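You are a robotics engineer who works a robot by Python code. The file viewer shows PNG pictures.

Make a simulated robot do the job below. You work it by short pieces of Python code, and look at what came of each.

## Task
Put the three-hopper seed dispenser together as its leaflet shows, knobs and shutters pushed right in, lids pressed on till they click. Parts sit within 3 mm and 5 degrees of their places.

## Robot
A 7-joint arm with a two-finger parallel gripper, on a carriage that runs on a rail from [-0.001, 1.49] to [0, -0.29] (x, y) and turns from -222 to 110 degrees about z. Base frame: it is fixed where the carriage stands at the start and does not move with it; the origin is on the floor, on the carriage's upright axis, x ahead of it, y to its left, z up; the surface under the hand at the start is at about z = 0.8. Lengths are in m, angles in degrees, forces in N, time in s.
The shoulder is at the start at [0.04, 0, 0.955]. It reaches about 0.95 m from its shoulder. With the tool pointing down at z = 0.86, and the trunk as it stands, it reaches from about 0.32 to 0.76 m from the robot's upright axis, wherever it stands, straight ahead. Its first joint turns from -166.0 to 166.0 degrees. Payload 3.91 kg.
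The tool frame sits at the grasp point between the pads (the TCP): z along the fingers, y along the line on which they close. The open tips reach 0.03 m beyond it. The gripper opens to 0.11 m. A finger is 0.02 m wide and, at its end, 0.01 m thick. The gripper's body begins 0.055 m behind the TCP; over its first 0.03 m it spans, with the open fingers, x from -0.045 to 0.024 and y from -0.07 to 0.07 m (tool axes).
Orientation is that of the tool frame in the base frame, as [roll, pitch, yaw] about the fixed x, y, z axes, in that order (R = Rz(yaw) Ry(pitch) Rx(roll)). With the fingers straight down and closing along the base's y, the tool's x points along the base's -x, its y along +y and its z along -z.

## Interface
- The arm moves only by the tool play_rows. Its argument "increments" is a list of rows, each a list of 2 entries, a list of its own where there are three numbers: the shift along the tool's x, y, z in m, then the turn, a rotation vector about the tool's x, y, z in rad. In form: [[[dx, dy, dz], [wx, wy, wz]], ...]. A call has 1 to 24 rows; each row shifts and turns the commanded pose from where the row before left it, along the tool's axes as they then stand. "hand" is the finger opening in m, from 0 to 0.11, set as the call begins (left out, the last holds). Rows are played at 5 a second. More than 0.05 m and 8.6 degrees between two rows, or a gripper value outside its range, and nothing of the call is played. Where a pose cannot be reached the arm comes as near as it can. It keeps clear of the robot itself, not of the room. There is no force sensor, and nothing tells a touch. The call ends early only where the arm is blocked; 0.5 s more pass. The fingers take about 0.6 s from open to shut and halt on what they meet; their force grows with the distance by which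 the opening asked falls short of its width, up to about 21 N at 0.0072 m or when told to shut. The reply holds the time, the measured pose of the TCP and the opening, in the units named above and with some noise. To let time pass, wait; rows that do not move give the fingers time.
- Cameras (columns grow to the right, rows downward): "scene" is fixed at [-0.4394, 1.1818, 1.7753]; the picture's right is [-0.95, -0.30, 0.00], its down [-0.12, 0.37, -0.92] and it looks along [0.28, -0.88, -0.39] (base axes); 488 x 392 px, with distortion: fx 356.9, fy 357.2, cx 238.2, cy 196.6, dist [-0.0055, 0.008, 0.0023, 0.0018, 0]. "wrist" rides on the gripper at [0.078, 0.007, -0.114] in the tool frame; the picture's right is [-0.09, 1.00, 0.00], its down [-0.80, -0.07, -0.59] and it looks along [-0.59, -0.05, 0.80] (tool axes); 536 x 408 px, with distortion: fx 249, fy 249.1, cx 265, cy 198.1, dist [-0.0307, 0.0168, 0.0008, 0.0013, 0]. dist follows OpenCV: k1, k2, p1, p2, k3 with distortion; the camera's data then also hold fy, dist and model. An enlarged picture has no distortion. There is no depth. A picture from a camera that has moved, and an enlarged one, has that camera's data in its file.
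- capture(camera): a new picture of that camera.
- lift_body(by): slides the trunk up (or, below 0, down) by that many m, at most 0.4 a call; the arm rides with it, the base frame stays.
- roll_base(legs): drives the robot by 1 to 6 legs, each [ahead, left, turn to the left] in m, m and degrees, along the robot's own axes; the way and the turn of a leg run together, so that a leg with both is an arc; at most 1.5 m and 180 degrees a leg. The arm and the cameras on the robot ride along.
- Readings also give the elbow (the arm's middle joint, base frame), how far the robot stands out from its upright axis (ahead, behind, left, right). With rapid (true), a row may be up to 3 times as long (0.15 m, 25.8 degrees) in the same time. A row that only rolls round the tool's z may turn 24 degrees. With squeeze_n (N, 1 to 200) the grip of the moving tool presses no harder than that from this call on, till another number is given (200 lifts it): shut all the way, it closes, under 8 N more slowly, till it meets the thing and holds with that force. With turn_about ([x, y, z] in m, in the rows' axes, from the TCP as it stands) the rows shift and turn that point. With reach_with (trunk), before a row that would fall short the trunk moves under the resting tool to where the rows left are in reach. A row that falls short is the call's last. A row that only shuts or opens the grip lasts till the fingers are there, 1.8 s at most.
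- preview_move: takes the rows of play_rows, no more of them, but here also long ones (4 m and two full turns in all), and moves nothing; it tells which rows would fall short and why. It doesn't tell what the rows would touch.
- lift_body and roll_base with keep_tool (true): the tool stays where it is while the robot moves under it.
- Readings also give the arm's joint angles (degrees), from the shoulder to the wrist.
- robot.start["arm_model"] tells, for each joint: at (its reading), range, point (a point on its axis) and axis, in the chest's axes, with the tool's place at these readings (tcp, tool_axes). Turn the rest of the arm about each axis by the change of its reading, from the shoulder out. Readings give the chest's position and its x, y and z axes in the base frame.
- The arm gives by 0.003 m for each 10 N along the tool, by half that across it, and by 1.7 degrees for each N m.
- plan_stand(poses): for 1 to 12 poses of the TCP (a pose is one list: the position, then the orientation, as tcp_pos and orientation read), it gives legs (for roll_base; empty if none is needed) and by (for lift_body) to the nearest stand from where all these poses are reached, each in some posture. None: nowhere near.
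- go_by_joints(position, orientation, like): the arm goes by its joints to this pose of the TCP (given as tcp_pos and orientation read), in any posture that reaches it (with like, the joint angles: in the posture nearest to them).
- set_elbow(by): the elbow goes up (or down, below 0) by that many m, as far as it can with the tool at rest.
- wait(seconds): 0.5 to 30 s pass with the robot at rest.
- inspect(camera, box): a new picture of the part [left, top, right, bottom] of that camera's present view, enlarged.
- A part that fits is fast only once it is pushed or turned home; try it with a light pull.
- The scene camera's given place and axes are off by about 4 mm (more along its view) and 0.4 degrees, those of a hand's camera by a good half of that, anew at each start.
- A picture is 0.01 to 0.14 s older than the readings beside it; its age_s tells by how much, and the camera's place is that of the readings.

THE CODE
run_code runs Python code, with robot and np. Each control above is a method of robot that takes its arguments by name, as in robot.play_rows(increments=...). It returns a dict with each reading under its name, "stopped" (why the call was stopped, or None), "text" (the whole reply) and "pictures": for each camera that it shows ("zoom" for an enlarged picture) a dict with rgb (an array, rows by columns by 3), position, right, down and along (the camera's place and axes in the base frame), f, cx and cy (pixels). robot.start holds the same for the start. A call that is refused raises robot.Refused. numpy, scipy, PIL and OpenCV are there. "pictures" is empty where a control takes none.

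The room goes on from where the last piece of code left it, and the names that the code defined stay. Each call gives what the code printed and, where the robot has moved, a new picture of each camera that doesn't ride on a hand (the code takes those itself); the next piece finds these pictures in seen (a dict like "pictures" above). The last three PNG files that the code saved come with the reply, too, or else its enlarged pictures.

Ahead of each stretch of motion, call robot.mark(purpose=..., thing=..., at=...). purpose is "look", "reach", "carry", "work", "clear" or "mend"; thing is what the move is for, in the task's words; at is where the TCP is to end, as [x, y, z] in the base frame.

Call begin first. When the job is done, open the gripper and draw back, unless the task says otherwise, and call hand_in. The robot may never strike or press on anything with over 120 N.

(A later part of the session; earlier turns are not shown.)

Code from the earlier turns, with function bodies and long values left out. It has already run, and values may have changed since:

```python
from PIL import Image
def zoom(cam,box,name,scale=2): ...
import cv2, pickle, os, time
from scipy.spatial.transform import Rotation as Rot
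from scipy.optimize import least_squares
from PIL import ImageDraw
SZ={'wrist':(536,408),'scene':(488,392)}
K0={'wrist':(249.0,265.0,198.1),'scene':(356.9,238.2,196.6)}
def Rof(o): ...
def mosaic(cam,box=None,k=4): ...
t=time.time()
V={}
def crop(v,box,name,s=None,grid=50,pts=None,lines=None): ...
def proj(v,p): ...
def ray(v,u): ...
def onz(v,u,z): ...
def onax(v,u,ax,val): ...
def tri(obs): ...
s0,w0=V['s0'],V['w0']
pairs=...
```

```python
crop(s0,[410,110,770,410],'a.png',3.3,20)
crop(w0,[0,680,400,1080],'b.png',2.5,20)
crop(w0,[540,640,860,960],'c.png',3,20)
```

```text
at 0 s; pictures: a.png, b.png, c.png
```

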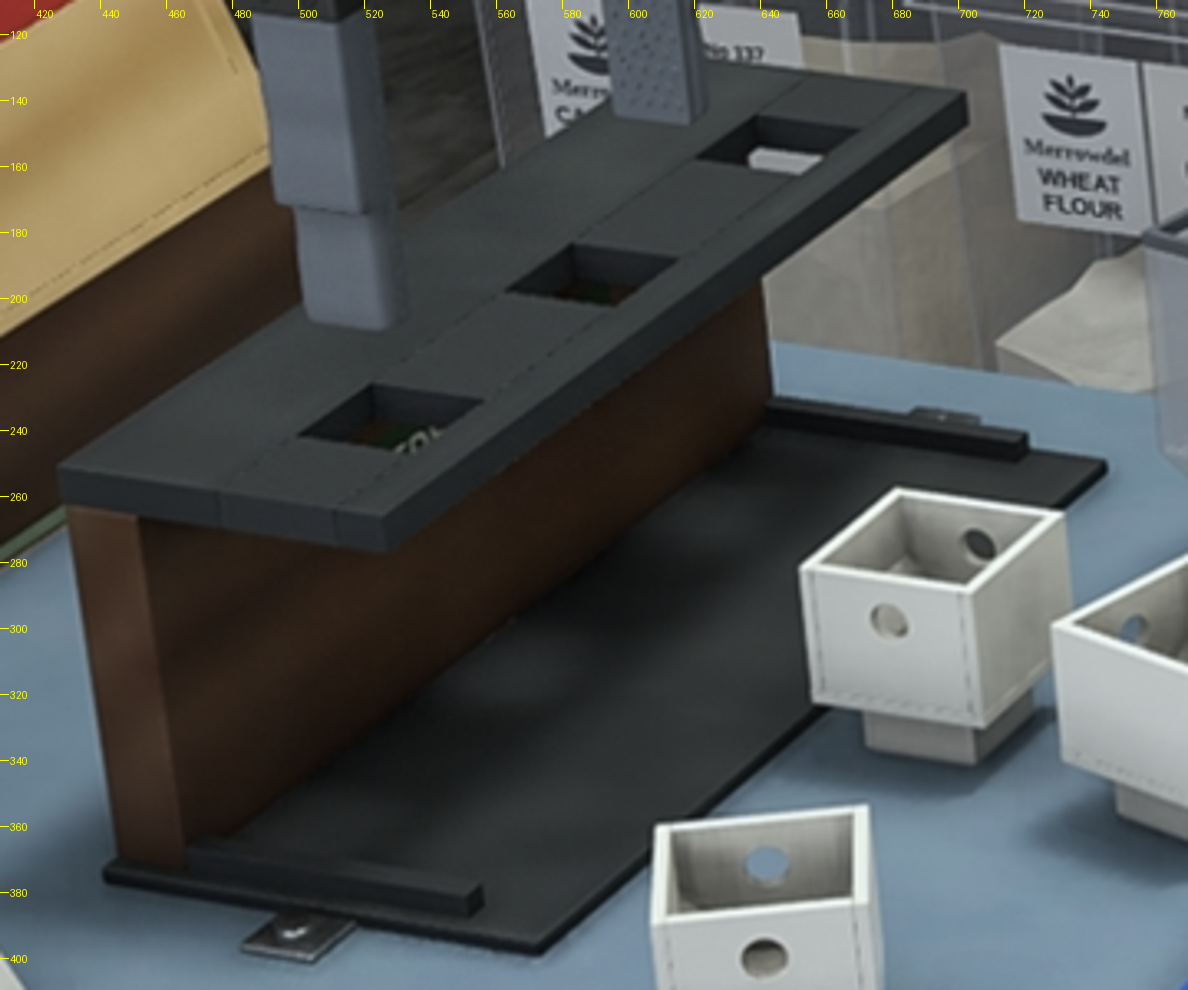

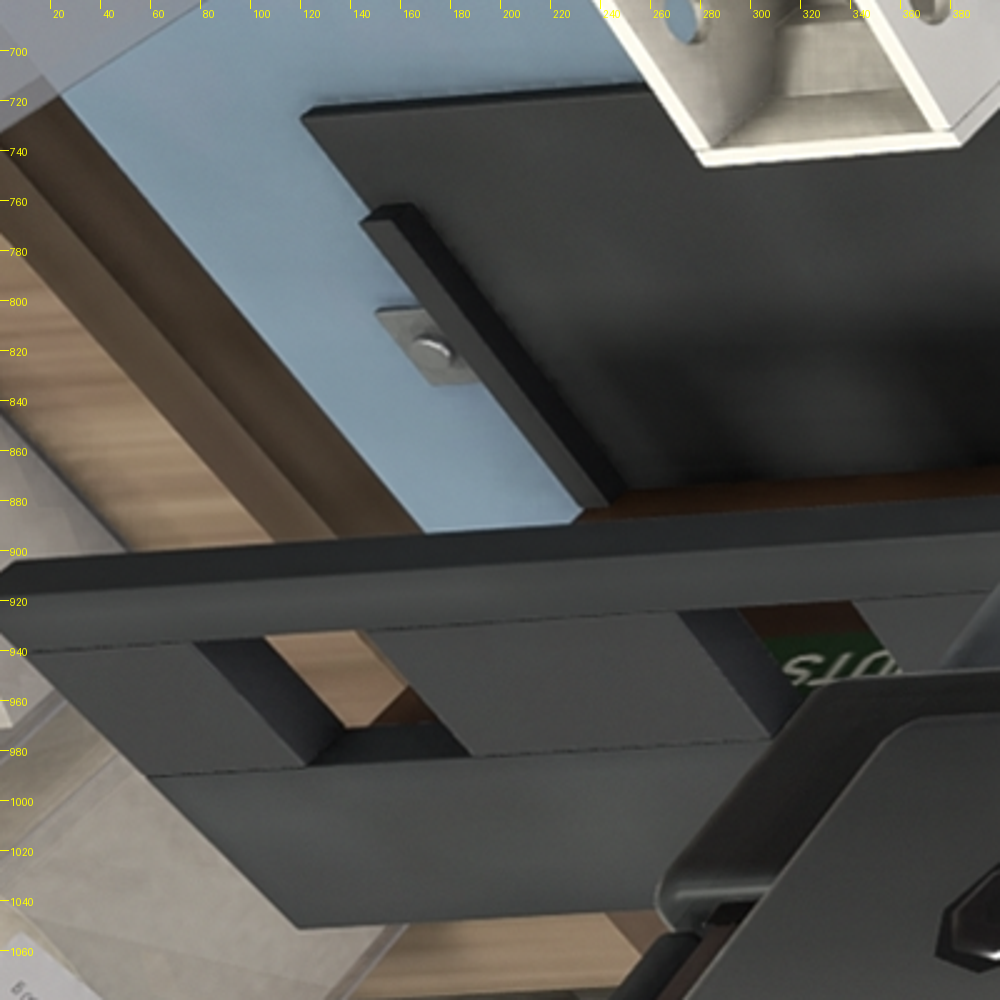

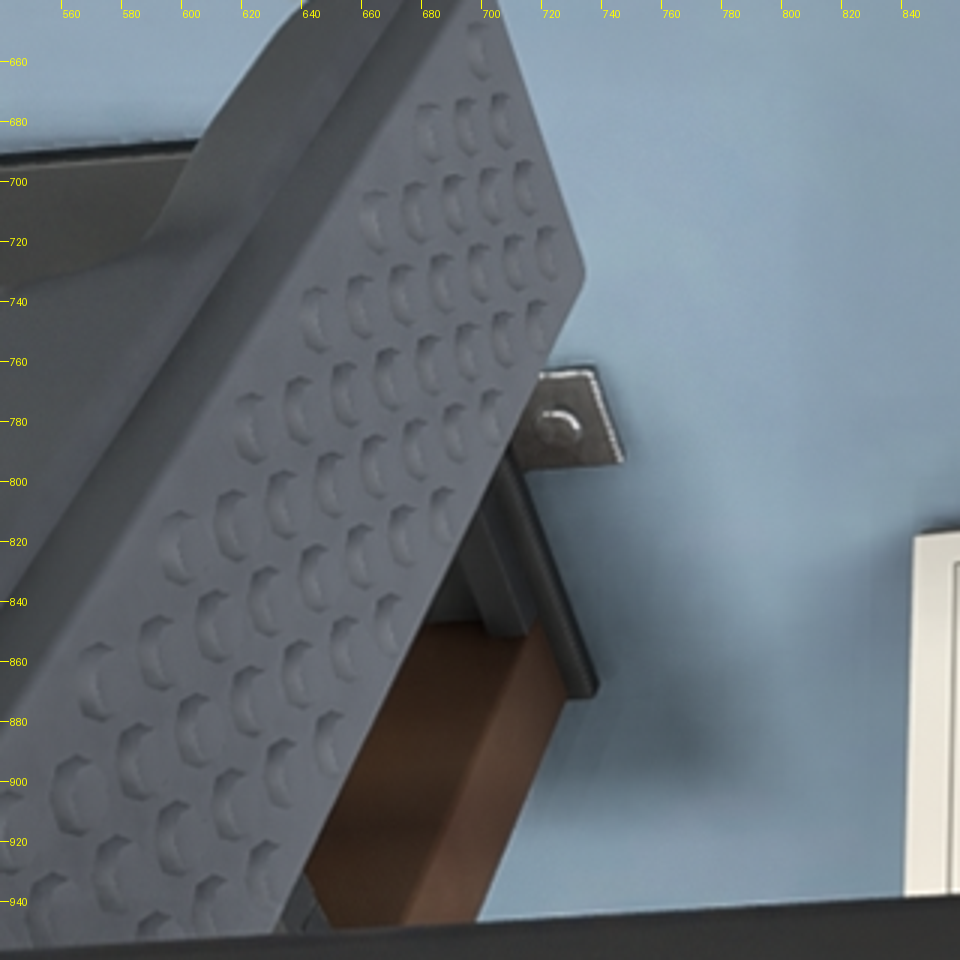

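```python
def px(o,s,X): return (o[0]+(X[0]+0.5)/s-0.5,o[1]+(X[1]+0.5)/s-0.5)
def corr(v,d):
    w=dict(v); w['P']=v['P']+v['R']@d[:3]; w['R']=v['R']@Rot.from_rotvec(d[3:]).as_matrix(); return w
A=lambda X:('s',px((410,110),3.3,X)); B=lambda X:('w',px((0,680),2.5,X)); C=lambda X:('w',px((540,640),3,X))
init=dict(x0=.66,y0=-.44,yaw=0,zb=.81,zs=.93,ts=.012,uf=-.035,ub=.07,L=.155,h=.019,p=.096,bf=-.055,bb=.075,bL=.165,wf=.05,wL=.155,rf=-.03,ri=.15,ro=.156,rz=.818)
obs=[(A((60,465)),'ub,L,zs'),(A((385,516)),'uf,L,zs'),(A((965,91)),'uf,-L,zs'),(A((387,552)),'uf,L,zs-ts'),(A((968,124)),'uf,-L,zs-ts'),
(A((297,435)),'h,p+h,zs'),(A((370,383)),'h,p-h,zs'),(A((487,401)),'-h,p-h,zs'),(A((507,291)),'h,h,zs'),(A((572,243)),'h,-h,zs'),(A((680,258)),'-h,-h,zs'),
(A((693,158)),'h,-p+h,zs'),(A((758,114)),'h,-p-h,zs'),(A((862,128)),'-h,-p-h,zs'),
(A((103,872)),'bb,bL,zb'),(A((541,944)),'bf,bL,zb'),(A((1106,461)),'bf,-bL,zb'),(A((185,868)),'wf,wL,zb'),(A((120,860)),'ub,wL,zb'),(A((137,517)),'wf,wL,zs-ts'),
(A((483,888)),'rf,ri,rz'),(A((468,899)),'rf,ro,rz'),(A((1028,432)),'rf,-ro,rz'),
(B((302,118)),'bf,-bL,zb'),(B((361,222)),'rf,-ro,rz'),(B((392,219)),'rf,-ri,rz'),(B((413,204)),'rf,-ri,zb'),(B((607,505)),'wf,-ri,rz'),
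(B((192,641)),'-h,-p-h,zs'),(B((365,630)),'-h,-p+h,zs'),(B((472,756)),'h,-p+h,zs'),(B((305,766)),'h,-p-h,zs'),
(B((679,612)),'-h,-h,zs'),(B((853,601)),'-h,h,zs'),(B((772,738)),'h,-h,zs'),(B((299,928)),'ub,-L,zs'),
(C((592,699)),'bb,bL,zb'),(C((540,626)),'wf,wL,zb'),(C((566,698)),'ub,wL,zb')]
keys=list(init)
good=[k for k in pairs if k not in('shelf_fb','hA3','tab','base','hopR1','hopR2')]
def f(x):
    P=dict(zip(keys,x)); n=len(keys); ds=x[n:n+6]; dw=x[n+6:n+12]
    vv={'s':corr(s0,ds),'w':corr(w0,dw)}
    Rz=Rof([0,0,P['yaw']]); r=[]
    for (c,u),e in obs:
        q=Rz@np.array(eval(e,{},P))+[P['x0'],P['y0'],0]
        r+=list(proj(vv[c],q)-u)
    T={}
    for k in good:
        p,_=tri([(vv['s'],pairs[k][0]),(vv['w'],pairs[k][1])]);T[k]=p
        r+=list(proj(vv['s'],p)-pairs[k][0])+list(proj(vv['w'],p)-pairs[k][1])
    for grp in (['lid1a','lid1b','lid1c','lid1d','lid3a','lid3b','lid3d'],['tray_a','tray_b','tray_c'],['hA1','hA2','hA4']):
        zz=np.array([T[k][2] for k in grp]); r+=list((zz-zz.mean())*1000)
    r+=list(ds/[.004,.004,.008,.005,.005,.005])+list(dw/[.002,.002,.004,.003,.003,.003])
    f.T=T
    return np.array(r)
x0=np.r_[list(init.values()),np.zeros(12)]
so=least_squares(f,x0,x_scale=np.r_[[.001,.001,.1]+[.001]*(len(keys)-3),[.001]*12],loss='soft_l1')
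print({k:round(v,4) for k,v in zip(keys,so.x)}); print(so.x[len(keys):]); print(np.round(f(so.x),1)); print(f.T)
```

```text
{'x0': np.float64(0.683), 'y0': np.float64(-0.4528), 'yaw': np.float64(-0.1806), 'zb': np.float64(0.8066), 'zs': np.float64(0.9304), 'ts': np.float64(0.0114), 'uf': np.float64(-0.0334), 'ub': np.float64(0.0692), 'L': np.float64(0.1584), 'h': np.float64(0.0184), 'p': np.float64(0.1036), 'bf': np.float64(-0.0692), 'bb': np.float64(0.0705), 'bL': np.float64(0.1635), 'wf': np.float64(0.0469), 'wL': np.float64(0.1586), 'rf': np.float64(-0.0443), 'ri': np.float64(0.1523), 'ro': np.float64(0.1595), 'rz': np.float64(0.8137)}
[-0.0014 -0.0011 -0.0013 -0.002   0.0015 -0.0016 -0.0001 -0.0004  0.0001  0.0009 -0.0012 -0.0039]
[ 0.4  0.2 -0.7 -0.2  0.1  0.3  0.2  0.3  0.2  0.5 -0.1  0.4  0.8  0.1 -0.5 -0.2 -0.9  0.3  0.5  0.2  0.8  0.3  0.3  0.5 -0.1  0.4  0.3  0.4  1.1 -1.4 -1.1
 -0.7  0.5 -0.6  1.1  1.1  0.3 -0.  -0.4 -1.  -1.2 -0.2 -1.1  0.1  0.6  0.4 -0.2 -0.1  0.4 -0.2 -0.5  0.2 -0.1 -0.7  1.4  1.3 -0.1  0.3 -0.8  0.5  0.   0.
  1.  -0.1 -0.7  0.  -0.3  0.2  0.8  0.2  0.   0.5 -0.   0.6 -0.5 -2.6  0.7 -0.1 -0.7 -0.1 -0.6 -1.   0.1 -0.   0.1  0.1 -0.7 -0.  -0.7 -1.2 -0.4 -0.1 -0.3
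 -0.6  0.5  0.2  0.3  0.7  0.3  0.   0.2  0.4  0.3  0.1  0.2  0.4 -0.6 -0.2 -0.4 -0.8 -0.8 -0.2 -0.6 -1.1 -0.7 -0.3 -0.4 -0.9  0.2 -0.1  0.7  0.5  0.9  0.
  1.1  1.2  0.  -0.   0.1  0.1 -1.2 -0.  -1.4 -1.8  0.5  0.1  0.3  1.   0.4  0.2  0.2  0.6  0.2 -1.8 -0.7  1.2  0.1 -0.4  1.4 -0.5  0.3  0.1 -1.2 -1.5  2.6
 -0.3 -0.3 -0.2 -0.4  0.3 -0.3 -0.  -0.2  0.   0.3 -0.4 -1.3]
{'lid1a': array([ 0.5465, -0.1318,  0.8105]), 'lid1b': array([ 0.4631, -0.1322,  0.8085]), 'lid1c': array([ 0.4616, -0.0476,  0.8097]), 'lid1d': array([ 0.5461, -0.0464,  0.8115]), 'lid3a': array([0.5326, 0.0916, 0.8104]), 'lid3b': array([0.4482, 0.0924, 0.81  ]), 'lid3d': array([0.5332, 0.176 , 0.8118]), 'tray_a': array([ 0.6705, -0.1163,  0.8153]), 'tray_b': array([ 0.5825, -0.1143,  0.8161]), 'tray_c': array([0.591 , 0.184 , 0.8159]), 'screw': array([ 0.3358, -0.3241,  0.809 ]), 'hA1': array([ 0.5555, -0.2662,  0.8644]), 'hA2': array([ 0.5073, -0.294 ,  0.8641]), 'hA4': array([ 0.5253, -0.2175,  0.8682]), 'screw2': array([0.3562, 0.2321, 0.8175]), 'screw3': array([0.6484, 0.2508, 0.8133])}
at 0 s; pictures: none, as the robot has not moved
```

```python
n=len(keys); s0c=corr(s0,so.x[n:n+6]); w0c=corr(w0,so.x[n+6:n+12])
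for nm,us in dict(A=[(637,638),(543,549),(625,481),(718,578)],B=[(145,437),(285,463),(314,580),(184,557)],C=[(219,652),(327,645),(383,739),(282,746)]).items():
    P=np.array([onz(w0c,u,0.866) for u in us]); print(nm,P[:,:2].round(4).tolist(),P.mean(0),np.linalg.norm(P-np.roll(P,1,0),axis=1))
for nm,us in dict(H1=[(784,281),(870,298),(910,254),(828,242)],H2=[(848,218),(927,231),(960,196),(880,192)],H3=[(757,180),(821,197),(877,170),(813,152)]).items():
    P=np.array([onz(s0c,u,0.921) for u in us]); print(nm,P[:,:2].round(4).tolist(),P.mean(0),np.linalg.norm(P-np.roll(P,1,0),axis=1))
print(tri([(s0c,(870,298)),(w0c,(70,114))]),tri([(s0c,(784,281)),(w0c,(222,398))]))
print(robot.plan_stand(poses=[[0.683,-0.556,1.16,180,0,180],[0.41,0.205,0.84,180,0,180],[0.58,0.035,0.84,180,0,90],[0.36,-0.27,0.84,180,0,180]])['text'])
crop(s0,[720,130,1000,420],'a.png',3.4,20)
```

```text
A [[0.5541, -0.2657], [0.5066, -0.293], [0.4795, -0.2452], [0.5272, -0.218]] [ 0.5168 -0.2554  0.866 ] [0.0548 0.0547 0.055  0.0549]
B [[0.4437, -0.4414], [0.4594, -0.3883], [0.5122, -0.4045], [0.4964, -0.4577]] [ 0.4779 -0.423   0.866 ] [0.0551 0.0554 0.0553 0.0555]
C [[0.5442, -0.4705], [0.545, -0.4162], [0.5995, -0.4158], [0.5992, -0.4701]] [ 0.572  -0.4431  0.866 ] [0.055  0.0543 0.0545 0.0543]
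H1 [[0.4239, -0.3542], [0.3358, -0.3468], [0.3393, -0.4398], [0.4228, -0.4403]] [ 0.3805 -0.3953  0.921 ] [0.0861 0.0883 0.0931 0.0835]
H2 [[0.4286, -0.4947], [0.3448, -0.4906], [0.3469, -0.5748], [0.4255, -0.5598]] [ 0.3865 -0.53    0.921 ] [0.0652 0.0839 0.0842 0.08  ]
H3 [[0.5545, -0.5495], [0.4753, -0.5313], [0.4516, -0.6086], [0.5339, -0.6311]] [ 0.5038 -0.5801  0.921 ] [0.0842 0.0812 0.0808 0.0853]
(array([ 0.3366, -0.3507,  0.9199]), [1.3, 1.3]) (array([ 0.4208, -0.3505,  0.9237]), [1.0, 1.0])
legs: None
by: None
at 0 s; pictures: scene, a.png
```

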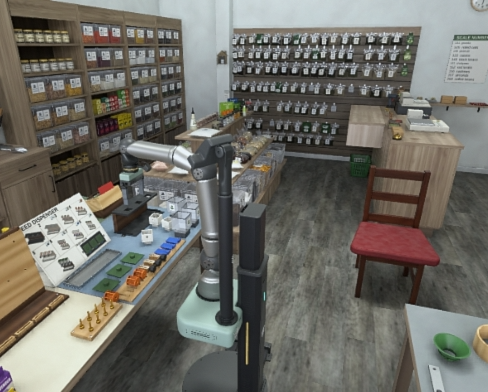

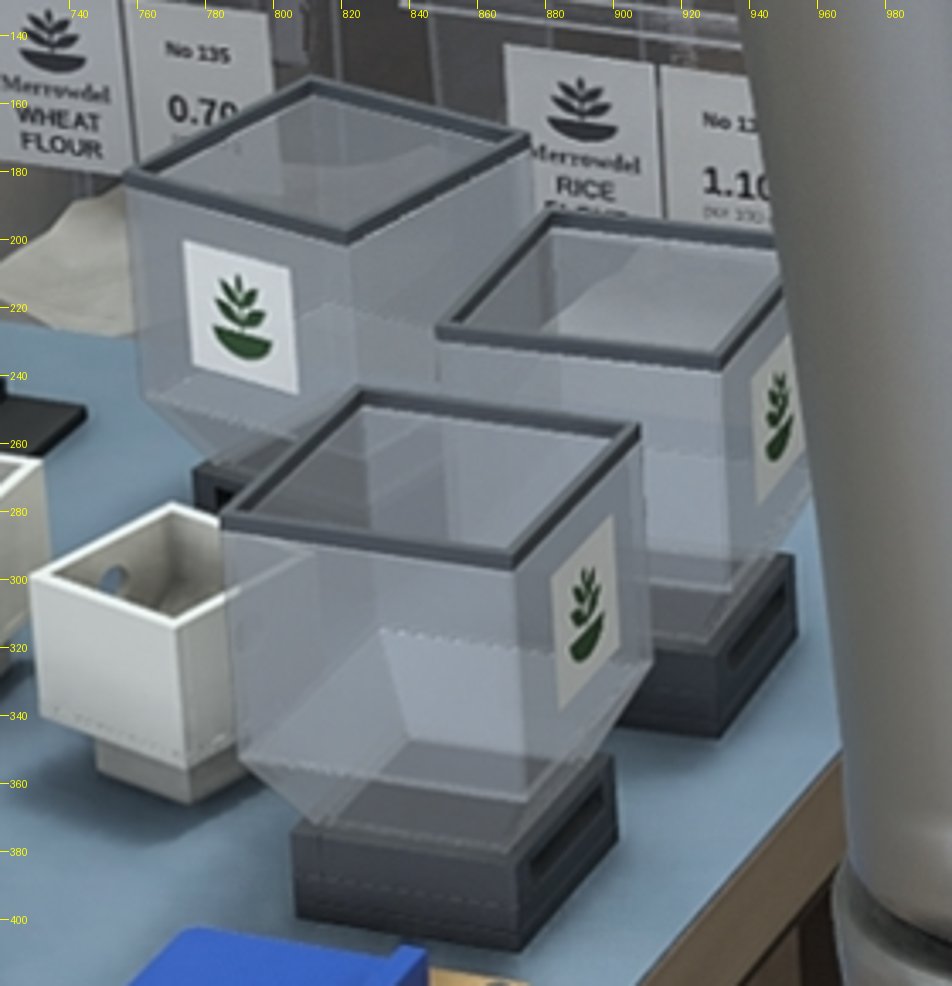

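```python
AM=robot.start['arm_model']
q_at=np.array(AM['at']); AX=np.array(AM['axis']); AX/=np.linalg.norm(AX,axis=1)[:,None]; PT=np.array(AM['point']); RNG=np.array(AM['range'])
def fk(q,full=False):
    R=np.eye(3);t=np.zeros(3);pts=[]
    for i in range(7):
        Ri=Rot.from_rotvec(AX[i]*np.radians(q[i]-q_at[i])).as_matrix()
        pts.append(R@PT[i]+t)
        t=t+R@(PT[i]-Ri@PT[i]); R=R@Ri
    p=R@np.array(AM['tcp'])+t; Rt=R@np.array(AM['tool_axes']).T
    return (p,Rt,np.array(pts)) if full else (p,Rt)
def ik(p,R,chest,q0=None,head=0):
    if q0 is None: q0=q_at
    Rh=Rof([0,0,head]); pl=Rh.T@(np.array(p)-chest); Rl=Rh.T@R
    def f(q):
        a,b=fk(q); return np.r_[(a-pl)*1000,Rot.from_matrix(b@Rl.T).as_rotvec()*300,(q-q0)*0.002,q[2]*0.005]
    s=least_squares(f,np.clip(q0,RNG[:,0]+.1,RNG[:,1]-.1),bounds=(RNG[:,0],RNG[:,1]))
    return s.x.round(1),round(float(np.linalg.norm(s.fun[:6])),1)
tests=[[0.683,-0.556,1.16,180,0,180],[0.683,-0.556,1.12,180,0,180],[0.683,-0.556,0.98,180,0,180],[0.41,0.205,0.84,180,0,180],[0.58,0.035,0.84,180,0,90],[0.36,-0.27,0.84,180,0,180]]
for t in tests:
    print(t,robot.plan_stand(poses=[t])['text'].replace('\n',' '))
    for dz in (0,0.1,0.19):
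        print('   ',dz,ik(t[:3],Rof(t[3:]),np.array([0,-0.29,0.956+dz])))
```

```text
[0.683, -0.556, 1.16, 180, 0, 180] legs: None by: None
    0 (array([ 22. ,  53.2,  -4.2,  11.7,   3.8, 109.7, -22.9]), 54.2)
    0.1 (array([ 23.1,  60.2,   5.5,  11.7,  -5. , 106.6, -21.9]), 14.8)
    0.19 (array([ 22.1,  55.9,  -1.1,  34.3,   0.9,  89.9, -22.8]), 0.0)
[0.683, -0.556, 1.12, 180, 0, 180] legs: None by: None
    0 (array([ 22.1,  56. ,  -3.4,  11.7,   3.1, 108.6, -22.8]), 37.3)
    0.1 (array([ 22.7,  63.2,   2.4,  11.7,  -2.2, 105. , -22.2]), 1.8)
    0.19 (array([ 22.1,  55.3,  -1.2,  41.7,   1. ,  83. , -22.8]), 0.0)
[0.683, -0.556, 0.98, 180, 0, 180] legs: [[0.0003, -0.294, 0.0]] by: 0.1
    0 (array([ 22.2,  56.4,  -1.1,  31.7,   0.9,  91.9, -22.7]), 0.0)
    0.1 (array([ 22. ,  56.4,  -1.2,  47.6,   1. ,  76.1, -22.9]), 0.0)
    0.19 (array([ 22. ,  61.2,  -1.1,  52.6,   1. ,  66.2, -22.9]), 0.0)
[0.41, 0.205, 0.84, 180, 0, 180] legs: [] by: 0.0
    0 (array([-53.6,  44.2,  -0.6,  77.6,   0.5,  58.3,  52.9]), 0.0)
    0.1 (array([-54.3,  52.6,  -1.6,  79.3,   1.8,  48.1,  52.1]), 0.0)
    0.19 (array([-54.8,  61.9,  -2.6,  77. ,   3.5,  41.1,  51. ]), 0.0)
[0.58, 0.035, 0.84, 180, 0, 90] legs: [] by: 0.0
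    0 (array([-34.7,  46.2,  -6.3,  74. ,   5.2,  60.1, 117.8]), 0.0)
    0.1 (array([-35.8,  54.5,  -7.9,  75.9,   8.3,  50.2, 115.8]), 0.0)
    0.19 (array([-36.4,  63.8,  -9.1,  73.5,  11.9,  43.6, 113.7]), 0.0)
[0.36, -0.27, 0.84, 180, 0, 180] legs: [] by: 0.0
    0 (array([ -4.2,   8.4,  -0.7, 138.6,   0.2,  33. ,   3.4]), 0.0)
    0.1 (array([ -5. ,  25. ,  -1.6, 140.7,   2.7,  14.3,   1. ]), 0.0)
    0.19 (array([ -3.6,  41.7,  -0. , 138. ,   5.4,   0.3,  -1.8]), 0.0)
at 0 s; pictures: scene
```

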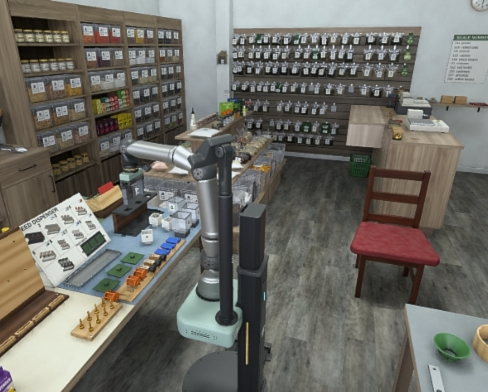

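```python
robot.mark(purpose='reach',thing='housing in the tray\'s way',at=[0.572,-0.443,0.872])
r=robot.roll_base(legs=[[0,-0.29,0]]); print(r['text'])
r=robot.lift_body(by=0.1,keep_tool=True); print(r['text'])
LAST=r
V['w1']=mosaic('wrist',[0,0,536,270],4)
crop(V['w1'],[100,0,1400,1080],'a.png',0.92,100)
```

```text
clock: 2.2
tcp_pos: [0.4268, -0.3445, 1.18]
orientation: [179.9, 0.0, 179.8]
opening: 0.1103
joint angles: [0.5, -1.0, -6.7, 89.1, -0.1, 91.8, -7.3]
elbow: [0.0707, -0.299, 1.3363]
trunk travel left (down, up): [-0.4, 0.19]
robot x, y, heading: [-0.0008, -0.2939, -0.5]
stands out: [0.472, 0.209, 1.994, 0.209]
chest position: [0.0001, -0.2924, 0.9552]
chest axes: [[1.0, -0.0031, 0.0], [0.0031, 1.0, 0.0001], [0.0, -0.0001, 1.0]]
clock: 4.2
tcp_pos: [0.4263, -0.3444, 1.1796]
orientation: [179.9, 0.0, 179.8]
opening: 0.1103
joint angles: [-2.7, -1.0, -9.9, 104.7, -0.2, 76.3, -7.2]
elbow: [0.071, -0.2987, 1.4335]
trunk travel left (down, up): [-0.5, 0.09]
robot x, y, heading: [-0.0015, -0.2931, -0.0]
stands out: [0.472, 0.209, 1.994, 0.209]
chest position: [0.0002, -0.2931, 1.0519]
chest axes: [[1.0, -0.0031, 0.0], [0.0031, 1.0, 0.0], [0.0, 0.0, 1.0]]
at 4 s; pictures: scene, a.png
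```

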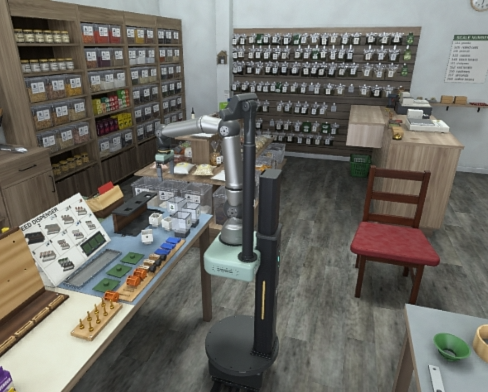

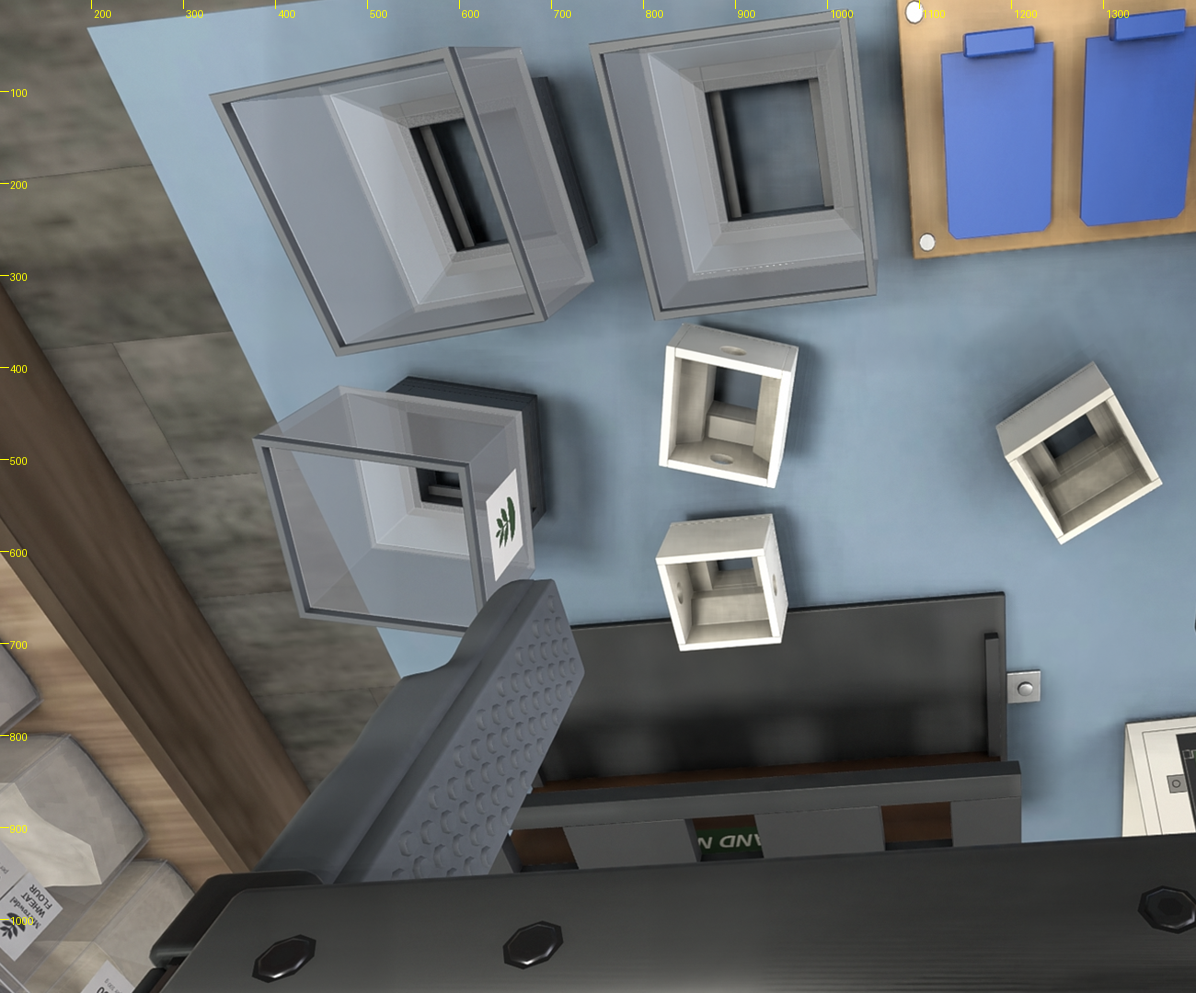

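```python
from scipy.ndimage import map_coordinates, gaussian_filter1d
PAR={k:float(v) for k,v in zip(keys,so.x)}
CAL={'wrist':np.zeros(6),'scene':so.x[n:n+6].copy()}
DV={}
def cv(name):
    v=V[name]; return corr(v,CAL[v['cam']]+DV.get(name,np.zeros(6)))
def snap(v,a,b,rng=6,t0=.08,t1=.92,pol=0):
    ua,ub=proj(v,a),proj(v,b); ua,ub=ua+(ub-ua)*t0,ua+(ub-ua)*t1
    L=np.linalg.norm(ub-ua)
    if L<5: return None
    t=(ub-ua)/L; nn=np.array([-t[1],t[0]])
    N=int(np.clip(L/1.5,8,80)); s=np.linspace(0,1,N); o=np.arange(-rng-3,rng+3.01,0.25)
    U=ua+(ub-ua)*s[:,None,None]+nn*o[None,:,None]
    H,W=v['rgb'].shape[:2]
    ok=(U[...,0].min(1)>1)&(U[...,0].max(1)<W-2)&(U[...,1].min(1)>1)&(U[...,1].max(1)<H-2)
    if ok.sum()<6: return None
    U=U[ok];s=s[ok]; pa,pb=ua+(ub-ua)*s[0],ua+(ub-ua)*s[-1]; s=(s-s[0])/(s[-1]-s[0])
    I=cv2.remap(v['rgb'],U[...,0].astype(np.float32),U[...,1].astype(np.float32),cv2.INTER_CUBIC).astype(np.float32)
    G=gaussian_filter1d(I,3,axis=1,order=1)*4
    if pol==0: G=np.linalg.norm(G,axis=2)/1.73
    else: G=(G.mean(2)*pol).clip(0)
    G=np.sqrt(G+1)
    c=np.arange(-rng,rng+.01,0.25); A_,B_=np.meshgrid(c,c,indexing='ij')
    idx=((A_[...,None]*(1-s)+B_[...,None]*s)-o[0])/0.25
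    i0=np.floor(idx).astype(int); fr=idx-i0; ar=np.arange(len(s))
    S=(G[ar,i0]*(1-fr)+G[ar,i0+1]*fr).mean(-1)
    Sp=(S-1)*np.exp(-(A_**2+B_**2)/(2*2*(rng*1.2)**2))
    i,j=np.unravel_index(np.argmax(Sp),S.shape)
    return pa+nn*c[i],pb+nn*c[j],float(S[i,j]**2-1)
def Tf(x,y,yaw):
    c,s=np.cos(np.radians(yaw)),np.sin(np.radians(yaw))
    return lambda u,v,z:np.array([x+c*u-s*v,y+s*u+c*v,z])
def sq(T,hu,hv,z):
    c=[T(-hu,-hv,z),T(-hu,hv,z),T(hu,hv,z),T(hu,-hv,z)]
    return [(c[i],c[(i+1)%4]) for i in range(4)]   # edges: -u, +v, +u, -v
MOD={}
def m_house(nm):
    def g(P):
        T=Tf(P[nm+'x'],P[nm+'y'],P[nm+'a']); z=P[nm+'z'] if nm+'z' in P else P['hz']
        return sq(T,P['hu'],P['hv'],z)+sq(T,P['hu']-P['ht'],P['hv']-P['ht2'],z)
    return g
def m_hop(nm):
    def g(P):
        T=Tf(P[nm+'x'],P[nm+'y'],P[nm+'a']); z=P[nm+'z'] if nm+'z' in P else P['Hz']
        return sq(T,P['Hh'],P['Hh'],z)+sq(T,P['Hh']-P['Ht'],P['Hh']-P['Ht'],z)
    return g
def m_stand(P):
    T=Tf(P['x0'],P['y0'],P['yaw']); g=lambda *k:[P[i] for i in k]
    uf,ub,L,zs,h,p,bf,bL,zb,rf,ri,ro,rz,wf,ts,bb=g('uf','ub','L','zs','h','p','bf','bL','zb','rf','ri','ro','rz','wf','ts','bb')
    S=[]
    for k in (1,0,-1):
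        S+=sq(lambda u,v,z:T(u,v+k*p,z),h,h,zs)      #0-11
    S+=[(T(uf,-L,zs),T(uf,L,zs)),(T(uf,L,zs),T(ub,L,zs)),(T(ub,L,zs),T(ub,-L,zs)),(T(ub,-L,zs),T(uf,-L,zs))] #12-15
    S+=[(T(bf,-bL,zb),T(bf,bL,zb)),(T(bf,bL,zb),T(bb,bL,zb)),(T(bb,-bL,zb),T(bf,-bL,zb))] #16-18
    S+=[(T(rf,ri,rz),T(wf,ri,rz)),(T(rf,ro,rz),T(wf,ro,rz)),(T(rf,-ri,rz),T(wf,-ri,rz)),(T(rf,-ro,rz),T(wf,-ro,rz))] #19-22
    S+=[(T(rf,ri,zb),T(wf,ri,zb)),(T(rf,-ri,zb),T(wf,-ri,zb)),(T(wf,-ri,zb),T(wf,ri,zb)),(T(uf,-L,zs-ts),T(uf,L,zs-ts))] #23-26
    S+=[(T(bf,-bL,P['zt']),T(bf,bL,P['zt']))] #27
    return S
MOD['stand']=m_stand
PAR.update(zt=0.802,hu=.0275,hv=.0275,ht=.004,ht2=.003,hz=.866,Hh=.042,Ht=.003,Hz=.922)
for nm,(x,y,a) in dict(A=(.5168,-.2554,119.7),B=(.4779,-.423,-16.7),C=(.572,-.4431,89.6)).items():
    PAR.update({nm+'x':x,nm+'y':y,nm+'a':a}); MOD[nm]=m_house(nm)
w1=V['w1']; Q=lambda X:px((100,0),0.92,X)
for nm,us in dict(H1=[(590,43),(852,14),(877,294),(655,320)],H2=[(209,95),(455,47),(548,320),(337,355)],H3=[(253,436),(470,464),(300,617)]).items():
    P=np.array([onz(w1,Q(u),0.922) for u in us]); print(nm,P[:,:2].round(4).tolist(),P.mean(0),np.linalg.norm(P-np.roll(P,1,0),axis=1))
for nm,a,b in [('A1',(637,638),(1061,543)),('A2',(543,549),(1004,457)),('A4',(718,578),(1162,482)),('B',(145,437),(667,347)),('B',(314,580),(774,488)),('C',(219,652),(656,558)),('C',(282,746),(680,651)),
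  ('screw',(358,93),(914,12)),('screw',(455,326),(927,242)),('tab',(727,781),(1025,688)),('H1',(222,398),(877,294)),('leaf',(845,818),(1127,724))]:
    print(nm,*tri([(w0,a),(w1,Q(b))]))
```

```text
H1 [[0.3387, -0.4325], [0.339, -0.347], [0.4218, -0.3469], [0.4232, -0.4315]] [ 0.3807 -0.3895  0.922 ] [0.0845 0.0855 0.0827 0.0846]
H2 [[0.3408, -0.5629], [0.3358, -0.4765], [0.4195, -0.4719], [0.4245, -0.5571]] [ 0.3802 -0.5171  0.922 ] [0.0839 0.0866 0.0839 0.0854]
H3 [[0.4518, -0.6052], [0.4712, -0.5213], [0.5344, -0.6253]] [ 0.4858 -0.5839  0.922 ] [0.085  0.0861 0.1218]
A1 [ 0.5565 -0.2663  0.8633] [0.8, 0.8]
A2 [ 0.5094 -0.2944  0.8619] [1.1, 1.1]
A4 [ 0.5291 -0.2182  0.8633] [0.4, 0.4]
B [ 0.4456 -0.444   0.8615] [1.2, 1.2]
B [ 0.5147 -0.4067  0.862 ] [1.2, 1.2]
C [ 0.5465 -0.4732  0.862 ] [1.0, 1.0]
C [ 0.6023 -0.4732  0.862 ] [1.2, 1.2]
screw [ 0.3365 -0.3239  0.8064] [0.8, 0.8]
screw [ 0.423  -0.3238  0.8067] [0.7, 0.7]
tab [ 0.6858 -0.2768  0.8018] [0.8, 0.8]
H1 [ 0.4199 -0.3467  0.9278] [0.7, 0.7]
leaf [ 0.7182 -0.2102  0.805 ] [0.9, 0.9]
at 4 s; pictures: none, as the robot has not moved
```

```python
for nm,(x,y,a) in dict(H1=(.3807,-.3895,0),H2=(.3802,-.5171,3.3),H3=(.503,-.5733,-103.3)).items():
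    PAR.update({nm+'x':x,nm+'y':y,nm+'a':a}); MOD[nm]=m_hop(nm)
PAR.update(hz=.862,Ax=.519,Ay=-.256,Bx=.480,By=-.425,Cx=.5745,Cy=-.4455,Hz=.922)
OBS={}   # (view,model)->list of (idx,pa,pb,w)
TIE=[]   # list of list of (view,u)
def measure(vn,mn,idx=None,rng=6,minS=2.0,tt={}):
    v=cv(vn); S=MOD[mn](PAR); out=[]
    for i in (range(len(S)) if idx is None else idx):
        t0,t1=tt.get(i,(.08,.92))
        r=snap(v,*S[i],rng=rng,t0=t0,t1=t1)
        if r and r[2]>minS: out.append((i,r[0],r[1],min(1,r[2]/8)**.5))
    OBS[(vn,mn)]=out; return out
def solve(free,views=None,models=None,cal=False,dv=True,prior={},sig=0.7,verbose=True,ties=True):
    ob={k:o for k,o in OBS.items() if (views is None or k[0] in views) and (models is None or k[1] in models) and o}
    ti=[[(a,u) for a,u in t if views is None or a in views] for t in TIE] if ties else []; ti=[t for t in ti if len(t)>1]
    vs=sorted({k[0] for k in ob}|{a for t in ti for a,u in t})
    dvs=[a for a in vs if V[a]['cam']=='wrist'] if dv else []
    x0=np.r_[[PAR[k] for k in free],np.r_[CAL['wrist'],CAL['scene']] if cal else [],*[DV.get(a,np.zeros(6)) for a in dvs]]
    isang=lambda k:k.endswith('a') or k=='yaw' or k.endswith('_r')
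    sc=np.r_[[.2 if isang(k) else .001 for k in free],[.001]*(len(x0)-len(free))]
    P0=dict(PAR)
    def un(x):
        P=dict(P0); P.update(zip(free,x)); j=len(free); C=dict(CAL); D=dict(DV)
        if cal: C={'wrist':x[j:j+6],'scene':x[j+6:j+12]}; j+=12
        for a in dvs: D[a]=x[j:j+6]; j+=6
        return P,C,D
    def res(x,rep=False):
        P,C,D=un(x); vv={a:corr(V[a],C[V[a]['cam']]+D.get(a,np.zeros(6))) for a in vs}
        M={m:np.array(MOD[m](P)) for m in {k[1] for k in ob}}; r=[]; rp={}
        for (a,m),o in ob.items():
            ii=[e[0] for e in o]; U=proj(vv[a],M[m][ii]); d=U[:,1]-U[:,0]; nn=np.c_[-d[:,1],d[:,0]]/np.linalg.norm(d,axis=1)[:,None]
            e=np.c_[((np.array([e[1] for e in o])-U[:,0])*nn).sum(1),((np.array([e[2] for e in o])-U[:,0])*nn).sum(1)]
            rp[(a,m)]=dict(zip(ii,e.round(1).tolist())); r.append((e*np.array([e_[3] for e_ in o])[:,None]/sig).ravel())
        tr=[]
        for t in ti:
            p,_=tri([(vv[a],u) for a,u in t]); tr+=[(proj(vv[a],p)-u)/1.0 for a,u in t]
        r=np.concatenate(r+tr); r=np.sign(r)*np.sqrt(2*np.log1p(r*r/2))
        pr=[(P[k]-prior.get(k,(P0[k],0))[0])/(prior[k][1] if k in prior else (10 if isang(k) else .02)) for k in free]
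        if cal: pr+=list(C['wrist']/[.002,.002,.003,.004,.004,.004])+list(C['scene']/[.004,.004,.008,.006,.006,.006])
        for a in dvs: pr+=list(D[a]/[.0005,.0005,.0005,.001,.001,.001])
        if rep: return rp
        return np.r_[r,pr]
    s=least_squares(res,x0,x_scale=sc,max_nfev=60)
    P,C,D=un(s.x); PAR.update({k:float(P[k]) for k in free}); CAL.update(C); DV.update(D)
    sd=np.sqrt(np.diag(np.linalg.pinv(s.jac.T@s.jac)))
    if verbose:
        print(' '.join(f'{k}={PAR[k]:.4f}({sd[i]:.4f})' for i,k in enumerate(free)))
        if cal: print('CAL',CAL,sd[len(free):len(free)+6])
        rp=res(s.x,True)
        print('; '.join(f"{k[0]}/{k[1]} n{len(e)} med{np.median(np.abs(list(e.values()))):.1f} bad{[i for i,x in e.items() if max(map(abs,x))>2]}" for k,e in rp.items()))
    return res(s.x,True)
def show(vn,mns,name,box=None,pad=40,s=None,extra=[]):
    v=cv(vn); L=[l for m in mns for l in MOD[m](PAR)]+list(extra)
    if box is None:
        U=proj(v,np.array(L).reshape(-1,3)); H,W=v['rgb'].shape[:2]
        box=[max(0,U[:,0].min()-pad),max(0,U[:,1].min()-pad),min(W,U[:,0].max()+pad),min(H,U[:,1].max()+pad)]
    s=crop(v,box,name,s,50,lines=L); print(name,'origin',int(box[0]),int(box[1]),'scale',round(s,3))
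TIE+=[[('w0',np.array(a,float)),('w1',np.array(Q(b)))] for a,b in [((358,93),(914,12)),((455,326),(927,242)),((727,781),(1025,688)),((845,818),(1127,724))]]
TIE+=[[('s0',np.array(pairs[k][0],float)),('w0',np.array(pairs[k][1],float))] for k in good]
CAL['wrist']=np.zeros(6)
for it,rng in enumerate((8,4,3)):
    for m in 'ABC':
        for vn in ('w0','w1','s0'): measure(vn,m,rng=rng if vn!='s0' else min(rng,5))
    for m in ('H1','H2'): measure('w1',m,rng=rng)
    measure('w1','H3',[0,2,3,4,6,7],rng=rng); measure('w0','H1',[1,2,5,6],rng=rng)
    for m in ('H1','H3'): measure('s0',m,[0,1,2,3],rng=3)
    measure('w0','stand',[8,9,10,11,7,12,15,16,18,21,22,24,26,27],rng=rng,tt={12:(.03,.5),16:(.02,.25),26:(.03,.5),27:(.02,.25),18:(.7,.98)})
    measure('w1','stand',[0,1,3,4,5,7,12,13,16,17,19,20,23,25,26],rng=rng,tt={12:(.2,.98),16:(.55,.98),26:(.2,.98),13:(.05,.45),17:(.02,.3),25:(.15,.95)})
    measure('s0','stand',list(range(14))+[26],rng=3)
    solve([m+c for m in ['A','B','C','H1','H2','H3'] for c in 'xya']+'hz hu hv ht ht2 Hz Hh Ht x0 y0 yaw zs zb h p uf L bf bL ri ro rz wf ts'.split(),cal=True,verbose=it==2)
print(DV)
show('w1',['A','B','C','H1','H2','H3','stand'],'a.png',box=[300,0,1400,1000])
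show('w0',['A','B','C','H1','stand'],'b.png',box=[0,300,800,1080])
```

```text
Ax=0.5198(0.0022) Ay=-0.2576(0.0020) Aa=120.0661(0.1810) Bx=0.4811(0.0023) By=-0.4268(0.0021) Ba=-16.6409(0.1894) Cx=0.5754(0.0024) Cy=-0.4465(0.0022) Ca=90.4929(0.2074) H1x=0.3811(0.0023) H1y=-0.3923(0.0020) H1a=1.1302(0.1436) H2x=0.3809(0.0023) H2y=-0.5188(0.0022) H2a=3.7677(0.1528) H3x=0.5066(0.0024) H3y=-0.5755(0.0023) H3a=-103.1772(0.2024) hz=0.8609(0.0009) hu=0.0281(0.0001) hv=0.0281(0.0001) ht=0.0041(0.0001) ht2=0.0040(0.0001) Hz=0.9169(0.0010) Hh=0.0424(0.0001) Ht=0.0027(0.0001) x0=0.6870(0.0024) y0=-0.4554(0.0022) yaw=0.1323(0.1219) zs=0.9264(0.0008) zb=0.8021(0.0007) h=0.0187(0.0001) p=0.1044(0.0004) uf=-0.0340(0.0003) L=0.1603(0.0005) bf=-0.0728(0.0005) bL=0.1652(0.0005) ri=0.1526(0.0005) ro=0.1648(0.0005) rz=0.8066(0.0009) wf=0.0465(0.0008) ts=0.0116(0.0004)
CAL {'wrist': array([-0.0004, -0.0008,  0.0026,  0.0007, -0.0007, -0.0054]), 'scene': array([-0.0003, -0.0002, -0.0074, -0.0018,  0.0012, -0.0045])} [0.0019 0.0017 0.0017 0.0017 0.0015 0.0017]
w0/A n8 med0.2 bad[]; w1/A n8 med0.0 bad[]; s0/A n8 med0.3 bad[]; w0/B n8 med0.2 bad[]; w1/B n8 med0.1 bad[1]; s0/B n8 med0.4 bad[1]; w0/C n8 med0.0 bad[]; w1/C n8 med0.1 bad[]; s0/C n8 med0.2 bad[7]; w1/H1 n8 med0.4 bad[]; w1/H2 n8 med0.3 bad[]; w1/H3 n6 med0.5 bad[]; w0/H1 n4 med0.6 bad[5]; s0/H1 n4 med0.4 bad[]; s0/H3 n4 med1.1 bad[]; w0/stand n14 med0.2 bad[21]; w1/stand n15 med0.1 bad[]; s0/stand n15 med0.0 bad[]
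{'w0': array([-0.    ,  0.0001,  0.0002, -0.0001, -0.    , -0.0007]), 'w1': array([ 0.    , -0.0001, -0.0001,  0.0001, -0.    ,  0.0004])}
a.png origin 300 0 scale 1.0
b.png origin 0 300 scale 1.282
at 4 s; pictures: a.png, b.png
```

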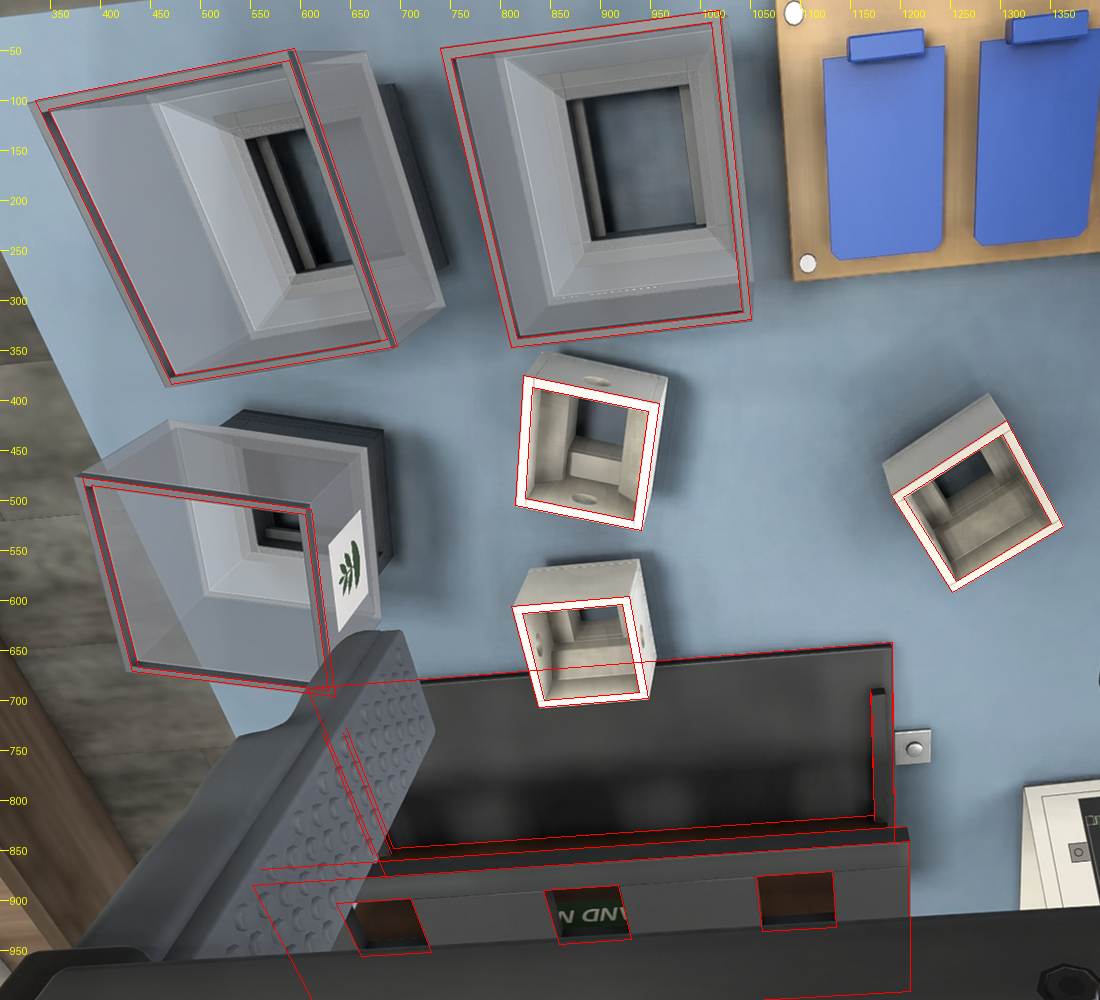

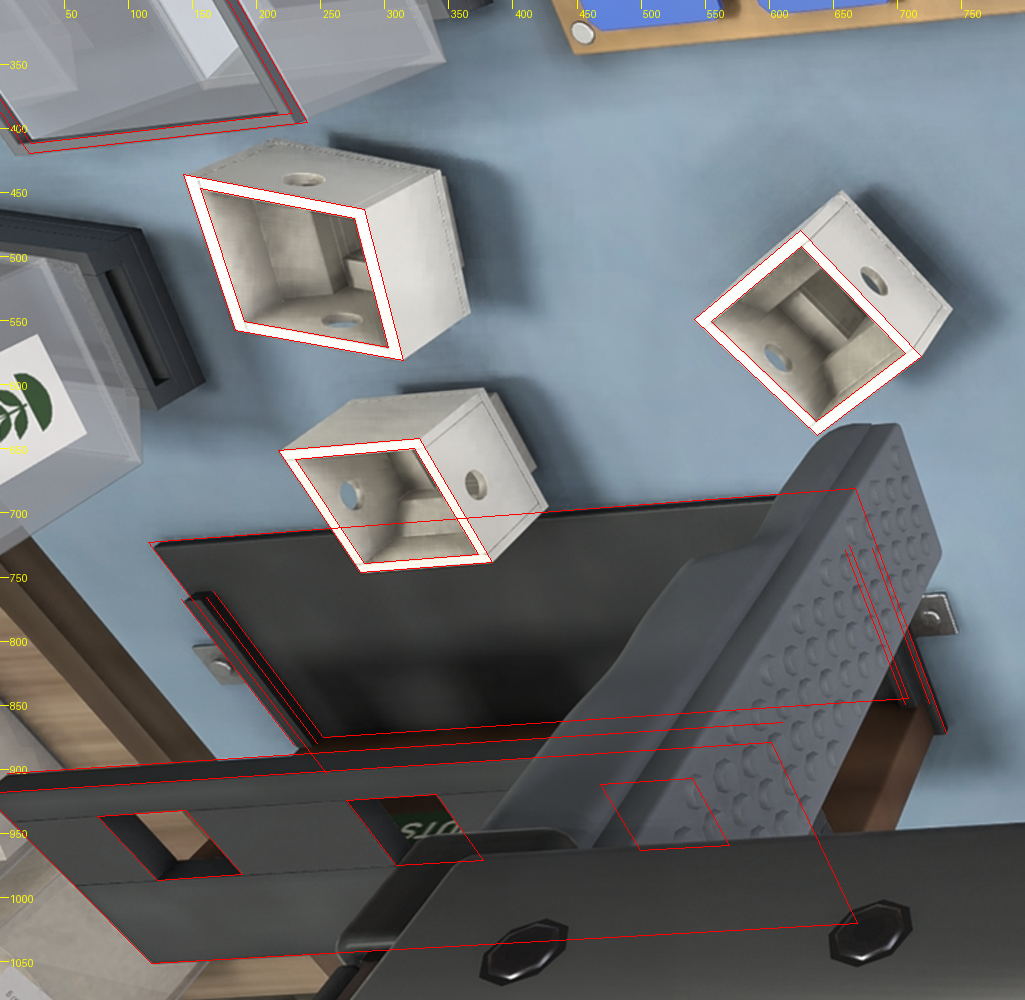

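```python
from scipy.spatial.transform import Slerp
def RT(yaw=180,tilt=0,side=0):
    # tilt>0: fingers lean to point toward base +x ; side>0: toward base +y
    return Rof([side,0,0])@Rof([0,-tilt,0])@Rof([180,0,yaw])
ST={}
def upd(r,pred=None):
    global LAST
    LAST=r; p=np.array(r['tcp_pos']); R=Rof(r['orientation'])
    ST['mp'],ST['mR'],ST['open']=p,R,r['opening']
    if pred is not None and np.linalg.norm(pred[0]-p)<0.002 and Rot.from_matrix(pred[1].T@R).magnitude()<0.01:
        p=0.5*(p+pred[0]); R=Rot.from_matrix([R,pred[1]]).mean().as_matrix()
    ST['p'],ST['R']=p,R
upd(LAST)
def plan(wps,v=0.04,w=7.5,acc=0.015,blend=0.04,vend=None):
    # wps: list of (p,R or None[,vmax on the leg to it]); steps per row
    P=[ST['p']]+[np.array(a[0],float) for a in wps]; Rs=[ST['R']]+[a[1] for a in wps]; vm=[a[2] if len(a)>2 else v for a in wps]
    if Rs[-1] is None: Rs[-1]=[x for x in Rs if x is not None][-1]
    d=np.r_[0,np.cumsum([max(np.linalg.norm(P[i+1]-P[i]),1e-5) for i in range(len(P)-1)])]
    ki=[i for i,x in enumerate(Rs) if x is not None]; sl=Slerp(d[ki],Rot.from_matrix([Rs[i] for i in ki]))
    s=np.linspace(0,d[-1],600); P=np.array(P); X=np.stack([np.interp(s,d,P[:,k]) for k in range(3)],1)
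    for i in range(1,len(P)-1):
        b=min(blend,0.5*(d[i]-d[i-1]),0.5*(d[i+1]-d[i]))
        if b<1e-4: continue
        m=np.abs(s-d[i])<b; t=((s[m]-d[i]+b)/(2*b))[:,None]
        a0=P[i]+(P[i-1]-P[i])*b/(d[i]-d[i-1]); a1=P[i]+(P[i+1]-P[i])*b/(d[i+1]-d[i])
        X[m]=(1-t)**2*a0+2*t*(1-t)*P[i]+t*t*a1
    RR=sl(np.clip(s,0,d[-1])); ds=np.linalg.norm(np.diff(X,axis=0),axis=1); da=np.degrees((RR[:-1].inv()*RR[1:]).magnitude())
    vl=np.array(vm)[np.clip(np.searchsorted(d,s[1:]-1e-9)-1,0,len(vm)-1)]
    e=np.maximum(ds,da/w*v)+1e-9; lim=e/np.maximum(np.maximum(ds/vl,da/w),1e-12)
    u=np.r_[0,np.minimum(lim[:-1],lim[1:]),0]
    for i in range(len(e)): u[i+1]=min(u[i+1],np.sqrt(u[i]**2+2*acc*e[i]))
    for i in range(len(e)-1,-1,-1): u[i]=min(u[i],np.sqrt(u[i+1]**2+2*acc*e[i]))
    T=np.r_[0,np.cumsum(2*e/(u[:-1]+u[1:]))]; N=max(1,int(np.ceil(T[-1]))); tt=np.linspace(0,T[-1],N+1)[1:]
    si=np.interp(tt,T,s); return [(np.array([np.interp(x,s,X[:,k]) for k in range(3)]),sl(min(x,d[-1])).as_matrix()) for x in si]
def rows_of(poses,p,R):
    rows=[]
    for q,Q_ in poses:
        rows.append([(R.T@(q-p)).round(6).tolist(),Rot.from_matrix(R.T@Q_).as_rotvec().round(6).tolist()]); p,R=q,Q_
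    return rows
def brief(r): print('t',r['clock'],'tcp',r['tcp_pos'],r['orientation'],'open',r['opening'],'q',r['joint angles'],'chest z',r['chest position'][2],'STOP '+str(r['stopped']) if r['stopped'] else '')
def go(wps,hand=None,dry=False,kw={},**k):
    poses=plan(wps,**k); p,R=ST['p'],ST['R']
    if dry:
        rows=rows_of(poses[::int(np.ceil(len(poses)/23))]+[poses[-1]],p,R); t=robot.preview_move(increments=rows)['text']; print(len(poses),t); return poses
    nch=int(np.ceil(len(poses)/24))
    for c in np.array_split(np.arange(len(poses)),nch):
        ch=[poses[i] for i in c]; a=dict(increments=rows_of(ch,p,R),**kw)
        if hand is not None: a['hand']=hand
        r=robot.play_rows(**a); p,R=ch[-1]
        if r['stopped']: break
    upd(r,poses[-1]); brief(r); print('   err mm',((ST['mp']-poses[-1][0])*1000).round(1),'deg',np.degrees(Rot.from_matrix(ST['mR']@poses[-1][1].T).as_rotvec()).round(2))
    if r['stopped']: print(r['text']); raise RuntimeError('stopped')
    return r
def grip(h,n=1,**kw):
    r=robot.play_rows(increments=[[[0,0,0],[0,0,0]]]*n,hand=h,**kw); upd(r,(ST['p'],ST['R'])); brief(r); return r
def look(name,box=None,k=4,cam='wrist'):
    V[name]=mosaic(cam,box,k); V[name]['tp']=ST['mp'].copy(); V[name]['tR']=ST['mR'].copy(); V[name]['open']=ST['open']; return V[name]
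V['s1']=mosaic('scene',[100,170,220,270],6)
robot.mark(purpose='reach',thing='housing in the tray\'s way',at=[0.575,-0.446,0.866])
W=[([0.575,-0.446,0.99],RT(180.5)),([0.575,-0.446,0.93],None)]
go(W,dry=True)
go(W,hand=0.085)
look('w2',[100,0,440,250],3)
show('w2',['C','B','stand'],'a.png',box=[0,0,1020,750])
```

```text
11 every row is in reach
t 6.8 tcp [0.5771, -0.4469, 0.9303] [180.0, 0.1, -179.8] open 0.085 q [10.1, 37.1, -8.0, 93.2, 6.3, 50.2, -20.9] chest z 1.0554 
   err mm [ 2.1 -0.9  0.3] deg [ 0.  -0.1 -0.3]
a.png origin 0 0 scale 1.176
at 7 s; pictures: scene, a.png
```

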